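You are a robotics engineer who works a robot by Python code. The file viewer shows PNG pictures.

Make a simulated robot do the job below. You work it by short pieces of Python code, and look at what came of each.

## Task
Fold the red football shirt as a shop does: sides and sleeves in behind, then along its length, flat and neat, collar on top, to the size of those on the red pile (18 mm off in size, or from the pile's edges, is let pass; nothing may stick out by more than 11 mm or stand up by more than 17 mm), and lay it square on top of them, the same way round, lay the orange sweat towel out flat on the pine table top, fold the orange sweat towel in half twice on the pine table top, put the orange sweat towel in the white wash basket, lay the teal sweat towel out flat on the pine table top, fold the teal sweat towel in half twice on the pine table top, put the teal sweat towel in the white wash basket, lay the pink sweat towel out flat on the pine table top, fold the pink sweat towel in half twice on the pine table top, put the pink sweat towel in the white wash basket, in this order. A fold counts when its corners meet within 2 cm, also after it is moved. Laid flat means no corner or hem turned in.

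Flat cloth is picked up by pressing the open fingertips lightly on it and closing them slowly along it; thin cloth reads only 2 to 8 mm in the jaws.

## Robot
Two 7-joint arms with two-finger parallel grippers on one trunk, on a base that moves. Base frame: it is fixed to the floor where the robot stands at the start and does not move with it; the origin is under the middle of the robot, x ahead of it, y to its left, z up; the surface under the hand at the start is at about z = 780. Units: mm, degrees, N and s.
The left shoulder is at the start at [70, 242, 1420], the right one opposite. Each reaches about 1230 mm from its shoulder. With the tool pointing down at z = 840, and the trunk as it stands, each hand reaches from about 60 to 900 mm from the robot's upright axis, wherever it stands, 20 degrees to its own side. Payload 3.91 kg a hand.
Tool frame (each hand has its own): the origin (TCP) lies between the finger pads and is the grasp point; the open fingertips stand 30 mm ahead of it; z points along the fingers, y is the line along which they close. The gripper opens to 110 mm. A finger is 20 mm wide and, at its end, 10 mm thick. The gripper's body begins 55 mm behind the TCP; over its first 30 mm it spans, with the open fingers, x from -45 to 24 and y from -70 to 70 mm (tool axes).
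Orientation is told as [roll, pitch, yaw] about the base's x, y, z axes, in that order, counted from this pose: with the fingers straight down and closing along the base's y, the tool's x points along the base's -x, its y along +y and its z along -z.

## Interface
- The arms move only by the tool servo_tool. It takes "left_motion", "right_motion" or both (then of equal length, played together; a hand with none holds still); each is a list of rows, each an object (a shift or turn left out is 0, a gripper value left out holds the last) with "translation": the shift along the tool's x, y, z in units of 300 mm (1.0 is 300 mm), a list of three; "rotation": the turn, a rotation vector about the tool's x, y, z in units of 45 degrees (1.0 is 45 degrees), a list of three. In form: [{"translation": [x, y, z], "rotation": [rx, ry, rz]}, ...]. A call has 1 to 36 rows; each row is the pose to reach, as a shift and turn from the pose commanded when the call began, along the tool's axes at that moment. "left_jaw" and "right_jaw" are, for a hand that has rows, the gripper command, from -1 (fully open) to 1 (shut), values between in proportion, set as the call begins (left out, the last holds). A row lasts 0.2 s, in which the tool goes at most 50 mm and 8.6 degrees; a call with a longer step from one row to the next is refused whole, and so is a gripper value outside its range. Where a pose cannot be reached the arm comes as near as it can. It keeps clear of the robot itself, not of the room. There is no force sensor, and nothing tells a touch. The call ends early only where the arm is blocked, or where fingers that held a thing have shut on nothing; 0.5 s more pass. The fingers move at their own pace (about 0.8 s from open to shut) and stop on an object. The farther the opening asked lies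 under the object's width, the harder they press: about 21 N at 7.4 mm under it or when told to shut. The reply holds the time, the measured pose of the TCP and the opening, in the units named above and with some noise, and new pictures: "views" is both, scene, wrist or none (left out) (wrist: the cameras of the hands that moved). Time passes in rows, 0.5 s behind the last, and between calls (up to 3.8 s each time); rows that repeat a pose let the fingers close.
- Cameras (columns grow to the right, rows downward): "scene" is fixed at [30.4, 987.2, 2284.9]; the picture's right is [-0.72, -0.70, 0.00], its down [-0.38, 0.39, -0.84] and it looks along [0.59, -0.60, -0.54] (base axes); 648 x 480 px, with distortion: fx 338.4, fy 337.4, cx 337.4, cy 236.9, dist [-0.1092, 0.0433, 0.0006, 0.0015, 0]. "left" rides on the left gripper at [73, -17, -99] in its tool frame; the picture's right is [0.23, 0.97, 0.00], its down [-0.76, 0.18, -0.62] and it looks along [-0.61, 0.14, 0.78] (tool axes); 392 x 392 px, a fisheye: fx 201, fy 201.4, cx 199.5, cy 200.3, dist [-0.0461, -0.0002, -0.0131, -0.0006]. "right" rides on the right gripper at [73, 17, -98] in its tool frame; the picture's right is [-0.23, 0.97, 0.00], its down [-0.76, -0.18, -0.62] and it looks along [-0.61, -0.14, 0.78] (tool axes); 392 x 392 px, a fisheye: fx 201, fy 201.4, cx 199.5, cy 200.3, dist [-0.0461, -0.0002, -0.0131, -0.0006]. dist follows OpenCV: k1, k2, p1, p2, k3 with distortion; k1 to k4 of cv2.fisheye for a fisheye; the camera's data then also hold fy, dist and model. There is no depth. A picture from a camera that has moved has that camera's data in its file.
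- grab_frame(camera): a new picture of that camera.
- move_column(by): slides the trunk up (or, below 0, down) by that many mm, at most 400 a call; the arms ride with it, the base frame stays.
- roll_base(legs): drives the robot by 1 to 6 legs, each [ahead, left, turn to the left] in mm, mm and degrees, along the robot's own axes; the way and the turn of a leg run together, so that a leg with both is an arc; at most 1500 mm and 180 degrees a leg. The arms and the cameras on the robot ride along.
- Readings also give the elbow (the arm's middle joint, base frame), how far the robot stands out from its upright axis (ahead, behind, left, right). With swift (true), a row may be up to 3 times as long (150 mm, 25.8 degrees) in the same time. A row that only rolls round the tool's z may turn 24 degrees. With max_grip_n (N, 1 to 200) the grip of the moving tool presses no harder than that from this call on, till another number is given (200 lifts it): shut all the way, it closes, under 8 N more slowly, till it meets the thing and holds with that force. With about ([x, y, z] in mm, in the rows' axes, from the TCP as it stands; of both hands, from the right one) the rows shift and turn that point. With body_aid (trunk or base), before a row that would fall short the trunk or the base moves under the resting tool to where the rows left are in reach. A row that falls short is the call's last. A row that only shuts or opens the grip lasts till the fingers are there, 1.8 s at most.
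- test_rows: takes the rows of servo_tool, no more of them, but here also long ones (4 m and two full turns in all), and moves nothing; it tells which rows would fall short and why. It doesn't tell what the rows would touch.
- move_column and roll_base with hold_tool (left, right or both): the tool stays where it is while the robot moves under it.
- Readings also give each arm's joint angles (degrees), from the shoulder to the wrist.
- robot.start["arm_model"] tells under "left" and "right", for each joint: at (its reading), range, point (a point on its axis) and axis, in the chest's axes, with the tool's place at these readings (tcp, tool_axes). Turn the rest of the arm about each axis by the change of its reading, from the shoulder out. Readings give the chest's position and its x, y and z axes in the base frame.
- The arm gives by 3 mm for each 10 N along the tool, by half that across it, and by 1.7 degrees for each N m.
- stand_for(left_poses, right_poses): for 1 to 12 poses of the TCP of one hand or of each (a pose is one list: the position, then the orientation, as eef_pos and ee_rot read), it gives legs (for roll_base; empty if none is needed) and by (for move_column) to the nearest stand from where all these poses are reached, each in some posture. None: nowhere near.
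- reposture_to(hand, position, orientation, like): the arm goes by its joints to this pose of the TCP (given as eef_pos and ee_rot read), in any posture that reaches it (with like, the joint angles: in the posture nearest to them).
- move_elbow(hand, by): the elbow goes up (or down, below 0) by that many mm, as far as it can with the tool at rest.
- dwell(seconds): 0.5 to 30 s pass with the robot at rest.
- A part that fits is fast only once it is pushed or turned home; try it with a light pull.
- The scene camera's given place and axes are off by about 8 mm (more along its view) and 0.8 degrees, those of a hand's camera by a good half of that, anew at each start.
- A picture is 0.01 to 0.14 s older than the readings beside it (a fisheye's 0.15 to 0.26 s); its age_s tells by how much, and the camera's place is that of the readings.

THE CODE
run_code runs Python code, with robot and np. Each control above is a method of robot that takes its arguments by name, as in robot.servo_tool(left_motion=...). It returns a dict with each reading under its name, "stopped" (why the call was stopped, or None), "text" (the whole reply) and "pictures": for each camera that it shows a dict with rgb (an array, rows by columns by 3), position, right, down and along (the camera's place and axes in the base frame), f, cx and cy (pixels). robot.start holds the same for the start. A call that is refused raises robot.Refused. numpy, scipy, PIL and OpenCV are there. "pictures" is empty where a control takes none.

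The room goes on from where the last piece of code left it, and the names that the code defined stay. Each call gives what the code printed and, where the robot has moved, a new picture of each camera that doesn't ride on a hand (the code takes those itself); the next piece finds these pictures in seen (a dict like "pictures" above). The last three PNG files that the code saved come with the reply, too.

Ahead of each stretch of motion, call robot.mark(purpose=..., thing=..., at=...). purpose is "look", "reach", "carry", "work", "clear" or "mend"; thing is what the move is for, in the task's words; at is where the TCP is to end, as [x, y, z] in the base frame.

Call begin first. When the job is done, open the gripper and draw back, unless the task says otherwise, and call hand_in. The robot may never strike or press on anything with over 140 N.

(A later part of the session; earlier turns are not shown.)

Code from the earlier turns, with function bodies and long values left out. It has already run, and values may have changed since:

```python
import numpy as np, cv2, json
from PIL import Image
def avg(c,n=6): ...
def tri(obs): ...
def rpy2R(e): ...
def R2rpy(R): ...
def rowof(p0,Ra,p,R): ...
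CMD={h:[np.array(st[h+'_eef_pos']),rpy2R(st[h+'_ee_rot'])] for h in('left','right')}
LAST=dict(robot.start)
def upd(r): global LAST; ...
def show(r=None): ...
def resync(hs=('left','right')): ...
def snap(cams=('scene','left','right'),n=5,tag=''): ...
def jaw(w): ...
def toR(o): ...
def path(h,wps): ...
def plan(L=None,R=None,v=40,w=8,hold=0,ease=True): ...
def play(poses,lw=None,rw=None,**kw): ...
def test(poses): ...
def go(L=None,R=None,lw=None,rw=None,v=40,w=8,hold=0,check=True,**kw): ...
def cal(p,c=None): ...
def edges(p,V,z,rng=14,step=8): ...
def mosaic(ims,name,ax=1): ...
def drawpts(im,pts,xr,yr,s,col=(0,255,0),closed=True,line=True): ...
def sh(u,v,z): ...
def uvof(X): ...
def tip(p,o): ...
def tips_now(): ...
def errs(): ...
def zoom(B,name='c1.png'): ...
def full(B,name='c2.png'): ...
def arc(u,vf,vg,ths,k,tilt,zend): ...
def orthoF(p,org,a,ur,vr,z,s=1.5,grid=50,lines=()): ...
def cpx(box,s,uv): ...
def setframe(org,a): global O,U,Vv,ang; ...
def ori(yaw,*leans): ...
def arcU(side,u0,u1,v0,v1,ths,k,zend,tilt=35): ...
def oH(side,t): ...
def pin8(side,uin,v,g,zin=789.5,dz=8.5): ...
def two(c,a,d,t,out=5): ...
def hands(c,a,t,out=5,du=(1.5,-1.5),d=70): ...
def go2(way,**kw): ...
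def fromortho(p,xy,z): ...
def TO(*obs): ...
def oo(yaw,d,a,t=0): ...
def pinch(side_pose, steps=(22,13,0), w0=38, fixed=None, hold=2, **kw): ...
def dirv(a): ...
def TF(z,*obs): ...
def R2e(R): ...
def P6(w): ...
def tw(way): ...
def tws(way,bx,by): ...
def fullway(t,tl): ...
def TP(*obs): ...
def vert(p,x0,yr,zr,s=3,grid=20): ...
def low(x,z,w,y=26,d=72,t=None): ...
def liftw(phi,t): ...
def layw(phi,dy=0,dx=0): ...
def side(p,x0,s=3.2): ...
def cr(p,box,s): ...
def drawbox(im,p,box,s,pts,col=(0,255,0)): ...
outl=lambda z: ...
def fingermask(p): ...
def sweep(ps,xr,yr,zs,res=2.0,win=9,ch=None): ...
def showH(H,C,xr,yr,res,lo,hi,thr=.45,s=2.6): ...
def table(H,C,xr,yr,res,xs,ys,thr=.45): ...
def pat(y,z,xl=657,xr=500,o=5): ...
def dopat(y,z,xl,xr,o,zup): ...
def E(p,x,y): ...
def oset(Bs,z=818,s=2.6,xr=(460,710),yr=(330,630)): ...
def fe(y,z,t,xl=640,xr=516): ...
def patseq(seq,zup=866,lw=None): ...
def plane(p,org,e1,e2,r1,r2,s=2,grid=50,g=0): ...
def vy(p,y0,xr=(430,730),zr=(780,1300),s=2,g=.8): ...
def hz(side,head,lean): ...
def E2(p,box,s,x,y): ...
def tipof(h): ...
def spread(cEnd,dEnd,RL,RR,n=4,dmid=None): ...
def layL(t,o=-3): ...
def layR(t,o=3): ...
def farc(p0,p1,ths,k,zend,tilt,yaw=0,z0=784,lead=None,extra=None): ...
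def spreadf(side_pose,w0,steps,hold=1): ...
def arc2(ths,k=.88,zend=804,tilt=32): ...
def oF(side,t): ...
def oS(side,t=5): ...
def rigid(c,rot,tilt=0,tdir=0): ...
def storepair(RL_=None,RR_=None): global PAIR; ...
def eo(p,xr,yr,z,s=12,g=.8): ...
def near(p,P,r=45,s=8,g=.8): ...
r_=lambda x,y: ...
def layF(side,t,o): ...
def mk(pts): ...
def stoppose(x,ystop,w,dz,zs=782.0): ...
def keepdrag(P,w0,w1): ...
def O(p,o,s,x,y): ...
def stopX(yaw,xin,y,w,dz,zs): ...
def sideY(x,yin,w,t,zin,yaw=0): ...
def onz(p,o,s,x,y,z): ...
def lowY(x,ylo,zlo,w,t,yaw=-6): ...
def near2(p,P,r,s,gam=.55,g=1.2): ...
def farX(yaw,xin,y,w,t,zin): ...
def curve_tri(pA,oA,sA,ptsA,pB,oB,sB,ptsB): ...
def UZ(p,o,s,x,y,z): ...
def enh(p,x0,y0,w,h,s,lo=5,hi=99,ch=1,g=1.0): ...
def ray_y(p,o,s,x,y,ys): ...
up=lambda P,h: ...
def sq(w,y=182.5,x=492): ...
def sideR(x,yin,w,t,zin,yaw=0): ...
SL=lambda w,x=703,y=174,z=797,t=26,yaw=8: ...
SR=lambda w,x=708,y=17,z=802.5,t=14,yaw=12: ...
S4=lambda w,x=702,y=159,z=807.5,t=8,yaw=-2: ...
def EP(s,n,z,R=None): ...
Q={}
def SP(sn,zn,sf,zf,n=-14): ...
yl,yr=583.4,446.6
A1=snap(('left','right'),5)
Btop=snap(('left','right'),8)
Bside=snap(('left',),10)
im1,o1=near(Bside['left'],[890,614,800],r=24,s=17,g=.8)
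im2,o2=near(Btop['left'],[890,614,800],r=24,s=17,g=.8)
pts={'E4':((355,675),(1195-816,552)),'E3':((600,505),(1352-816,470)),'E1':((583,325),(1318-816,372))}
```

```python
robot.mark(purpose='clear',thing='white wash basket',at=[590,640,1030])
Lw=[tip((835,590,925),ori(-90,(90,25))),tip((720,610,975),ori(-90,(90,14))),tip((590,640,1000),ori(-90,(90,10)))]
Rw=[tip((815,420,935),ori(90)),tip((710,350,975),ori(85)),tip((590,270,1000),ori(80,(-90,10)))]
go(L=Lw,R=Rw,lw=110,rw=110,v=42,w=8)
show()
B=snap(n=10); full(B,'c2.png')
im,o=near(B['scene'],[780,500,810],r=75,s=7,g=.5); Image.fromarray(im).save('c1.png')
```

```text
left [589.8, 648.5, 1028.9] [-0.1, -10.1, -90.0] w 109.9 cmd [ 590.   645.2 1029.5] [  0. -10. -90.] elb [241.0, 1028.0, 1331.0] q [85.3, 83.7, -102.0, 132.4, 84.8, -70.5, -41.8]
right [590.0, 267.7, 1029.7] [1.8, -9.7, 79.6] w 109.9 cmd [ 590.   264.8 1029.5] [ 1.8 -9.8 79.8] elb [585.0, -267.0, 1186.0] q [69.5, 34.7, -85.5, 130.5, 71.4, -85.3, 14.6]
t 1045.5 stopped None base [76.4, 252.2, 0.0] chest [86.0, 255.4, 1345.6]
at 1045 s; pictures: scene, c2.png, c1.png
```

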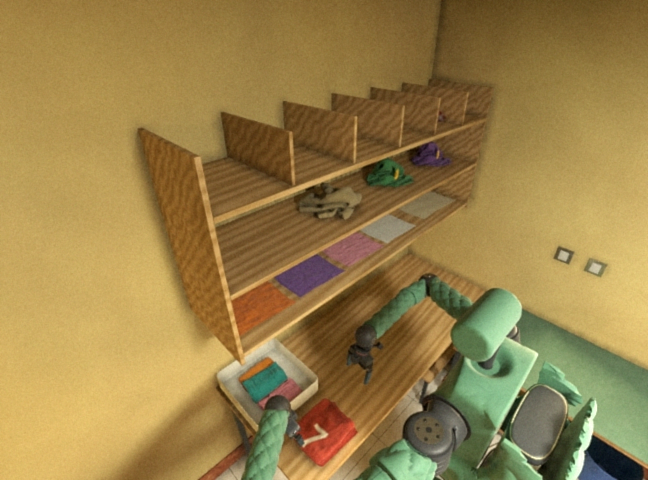

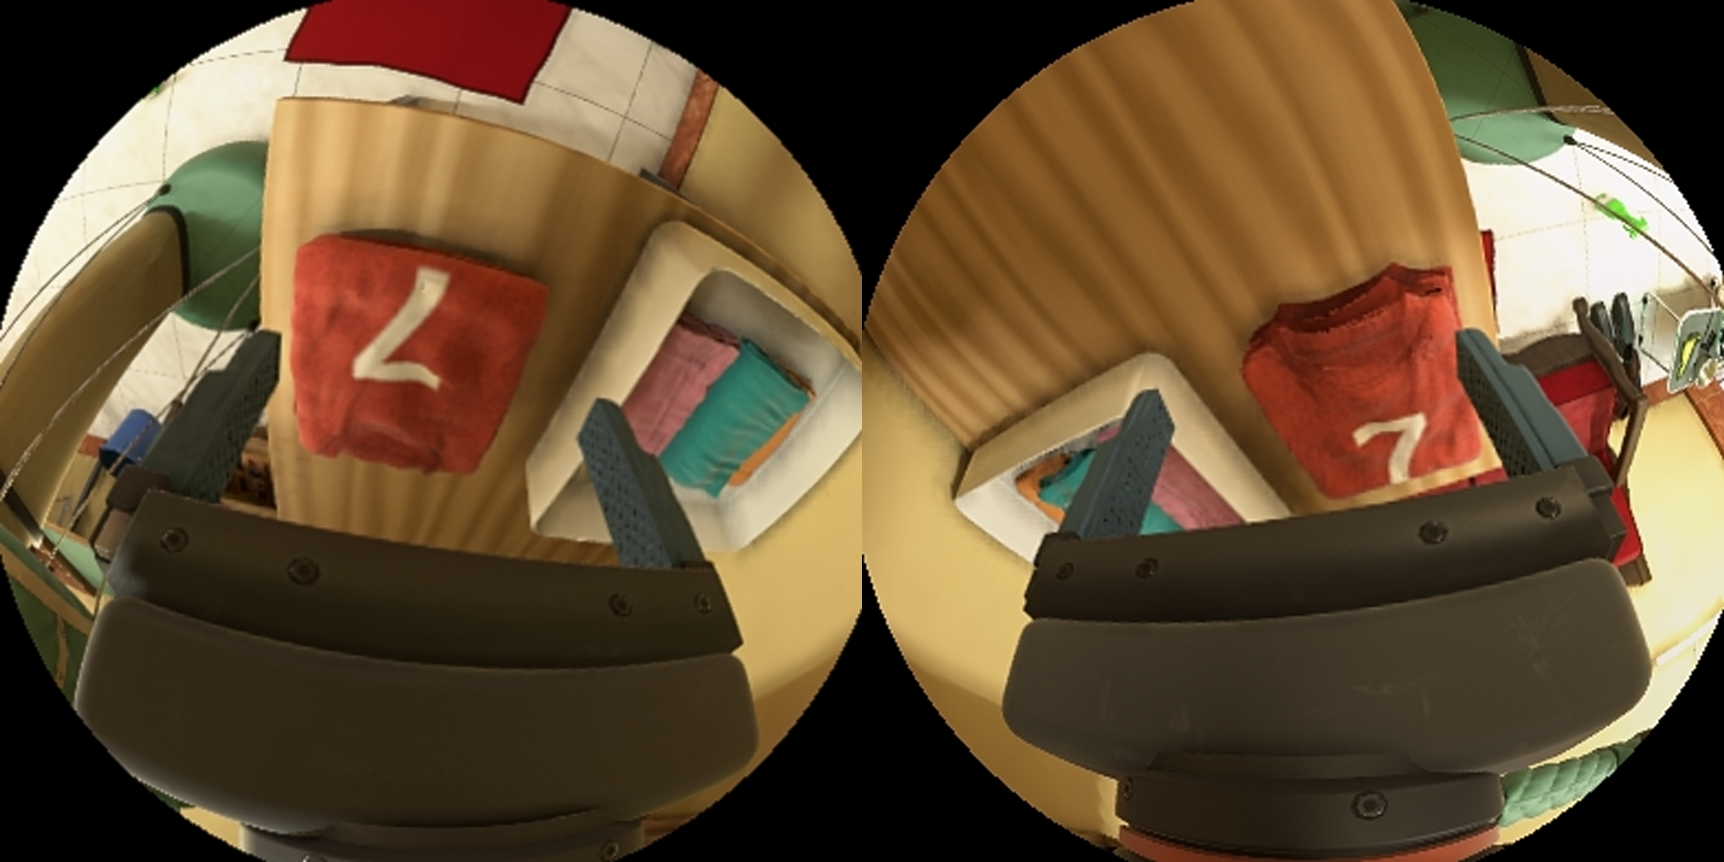

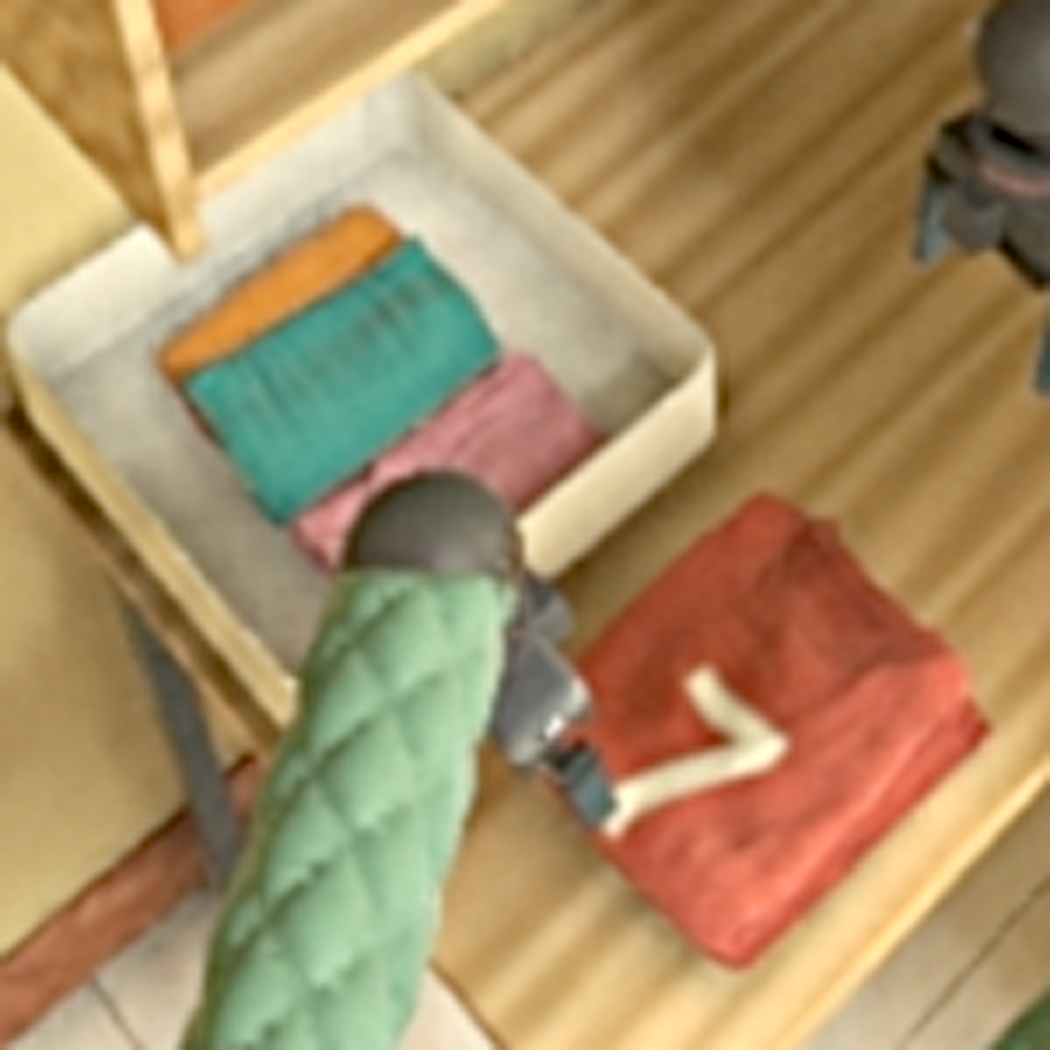

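```python
s0=robot.start['pictures']['scene']['rgb']; s1=B['scene']['rgb']
crop=lambda a:cv2.resize(np.asarray(a)[70:480,120:520].astype(np.uint8),None,fx=2.2,fy=2.2,interpolation=cv2.INTER_CUBIC)
mosaic([crop(s0),crop(s1)],'c1.png')
Image.fromarray(eo(B['left'],(460,720),(340,640),830,s=3.5,g=.4)).save('c2.png')
```

```text
at 1045 s; pictures: c1.png, c2.png
```

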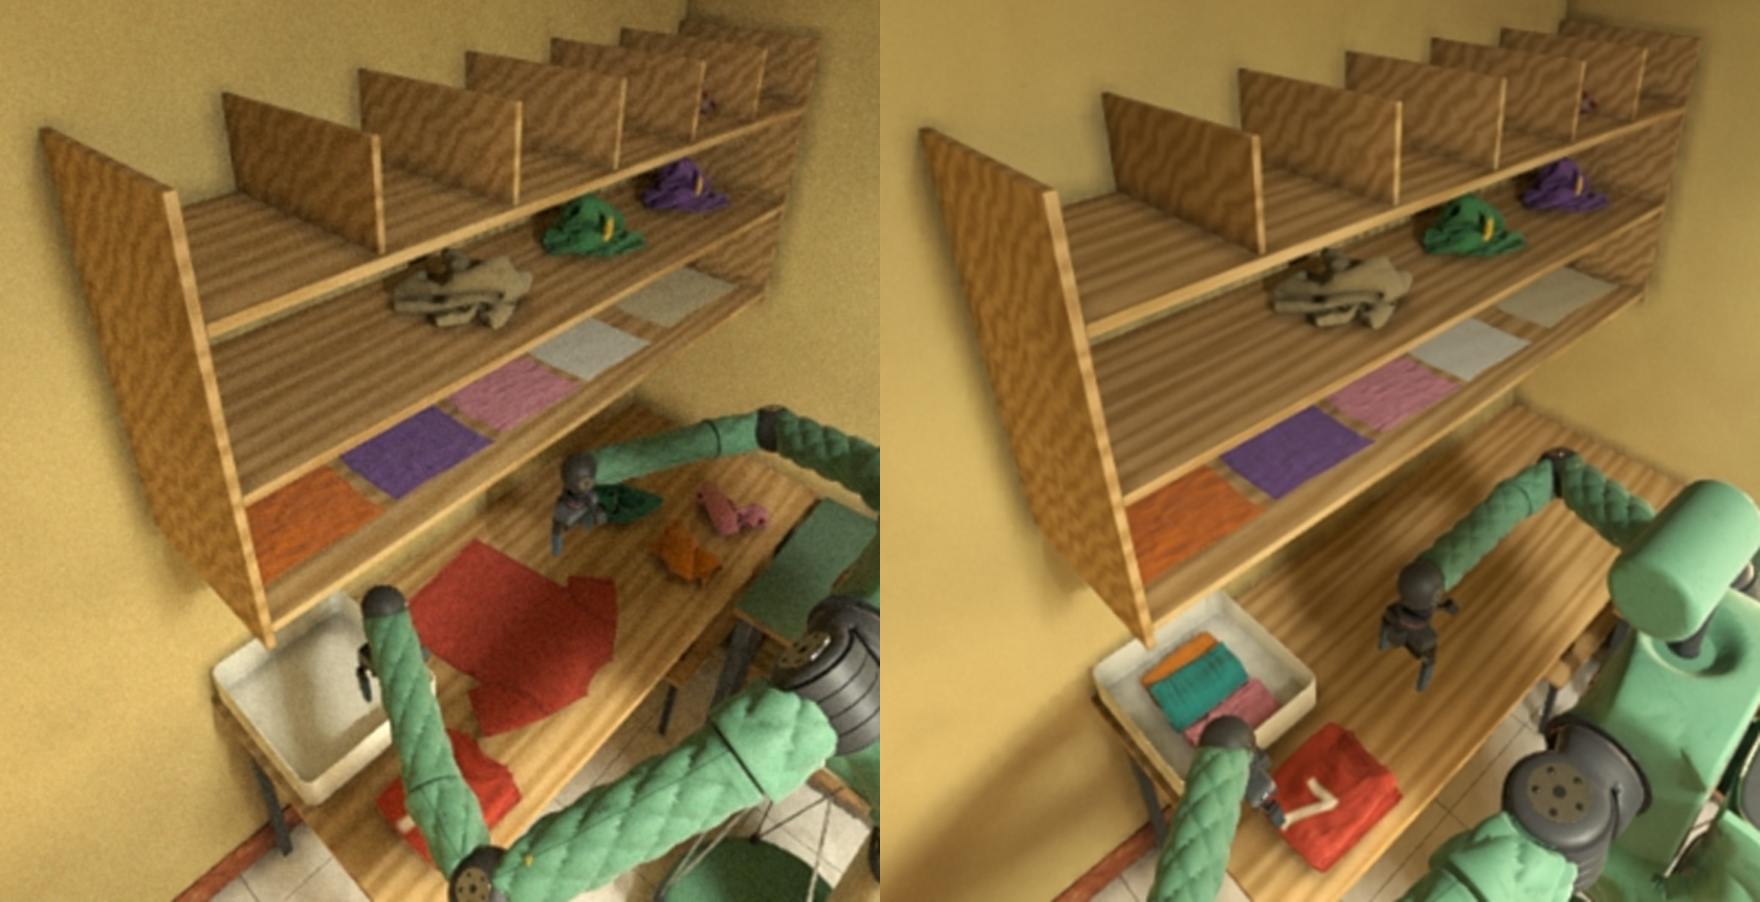

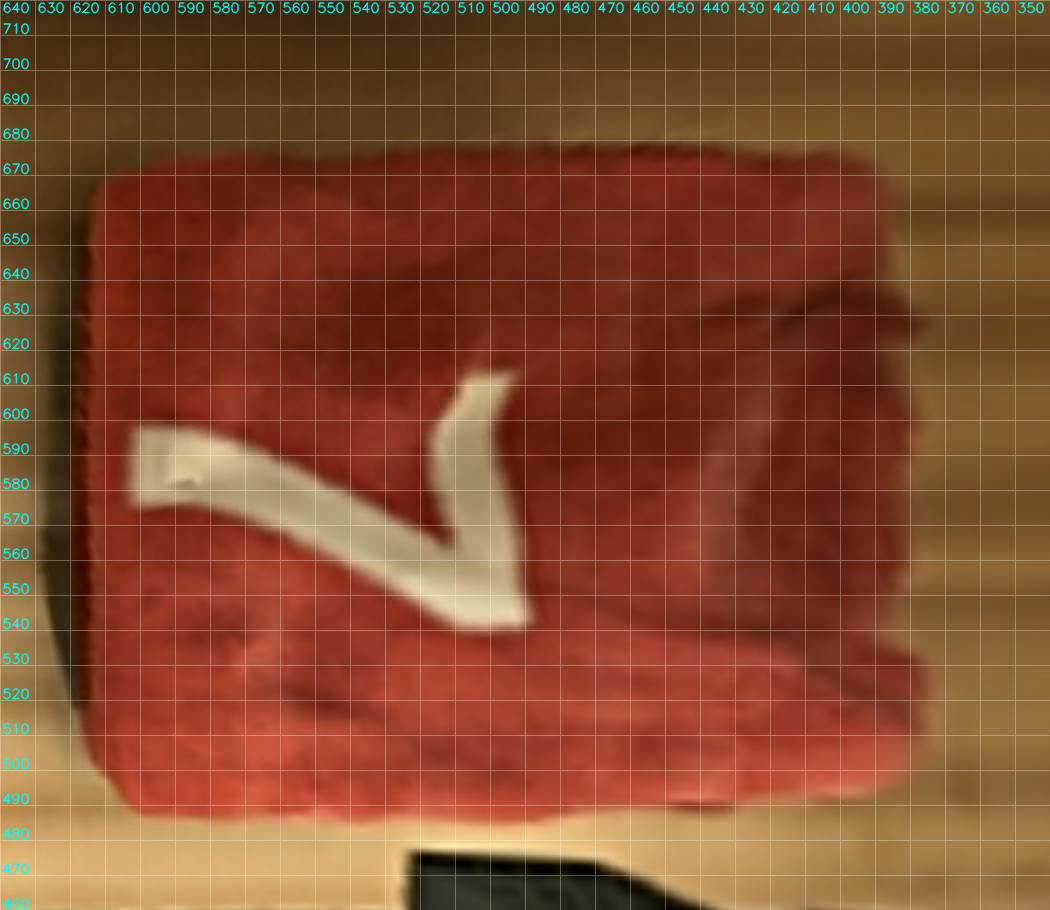

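Request:
hand_in()

```text
Handed in.
```

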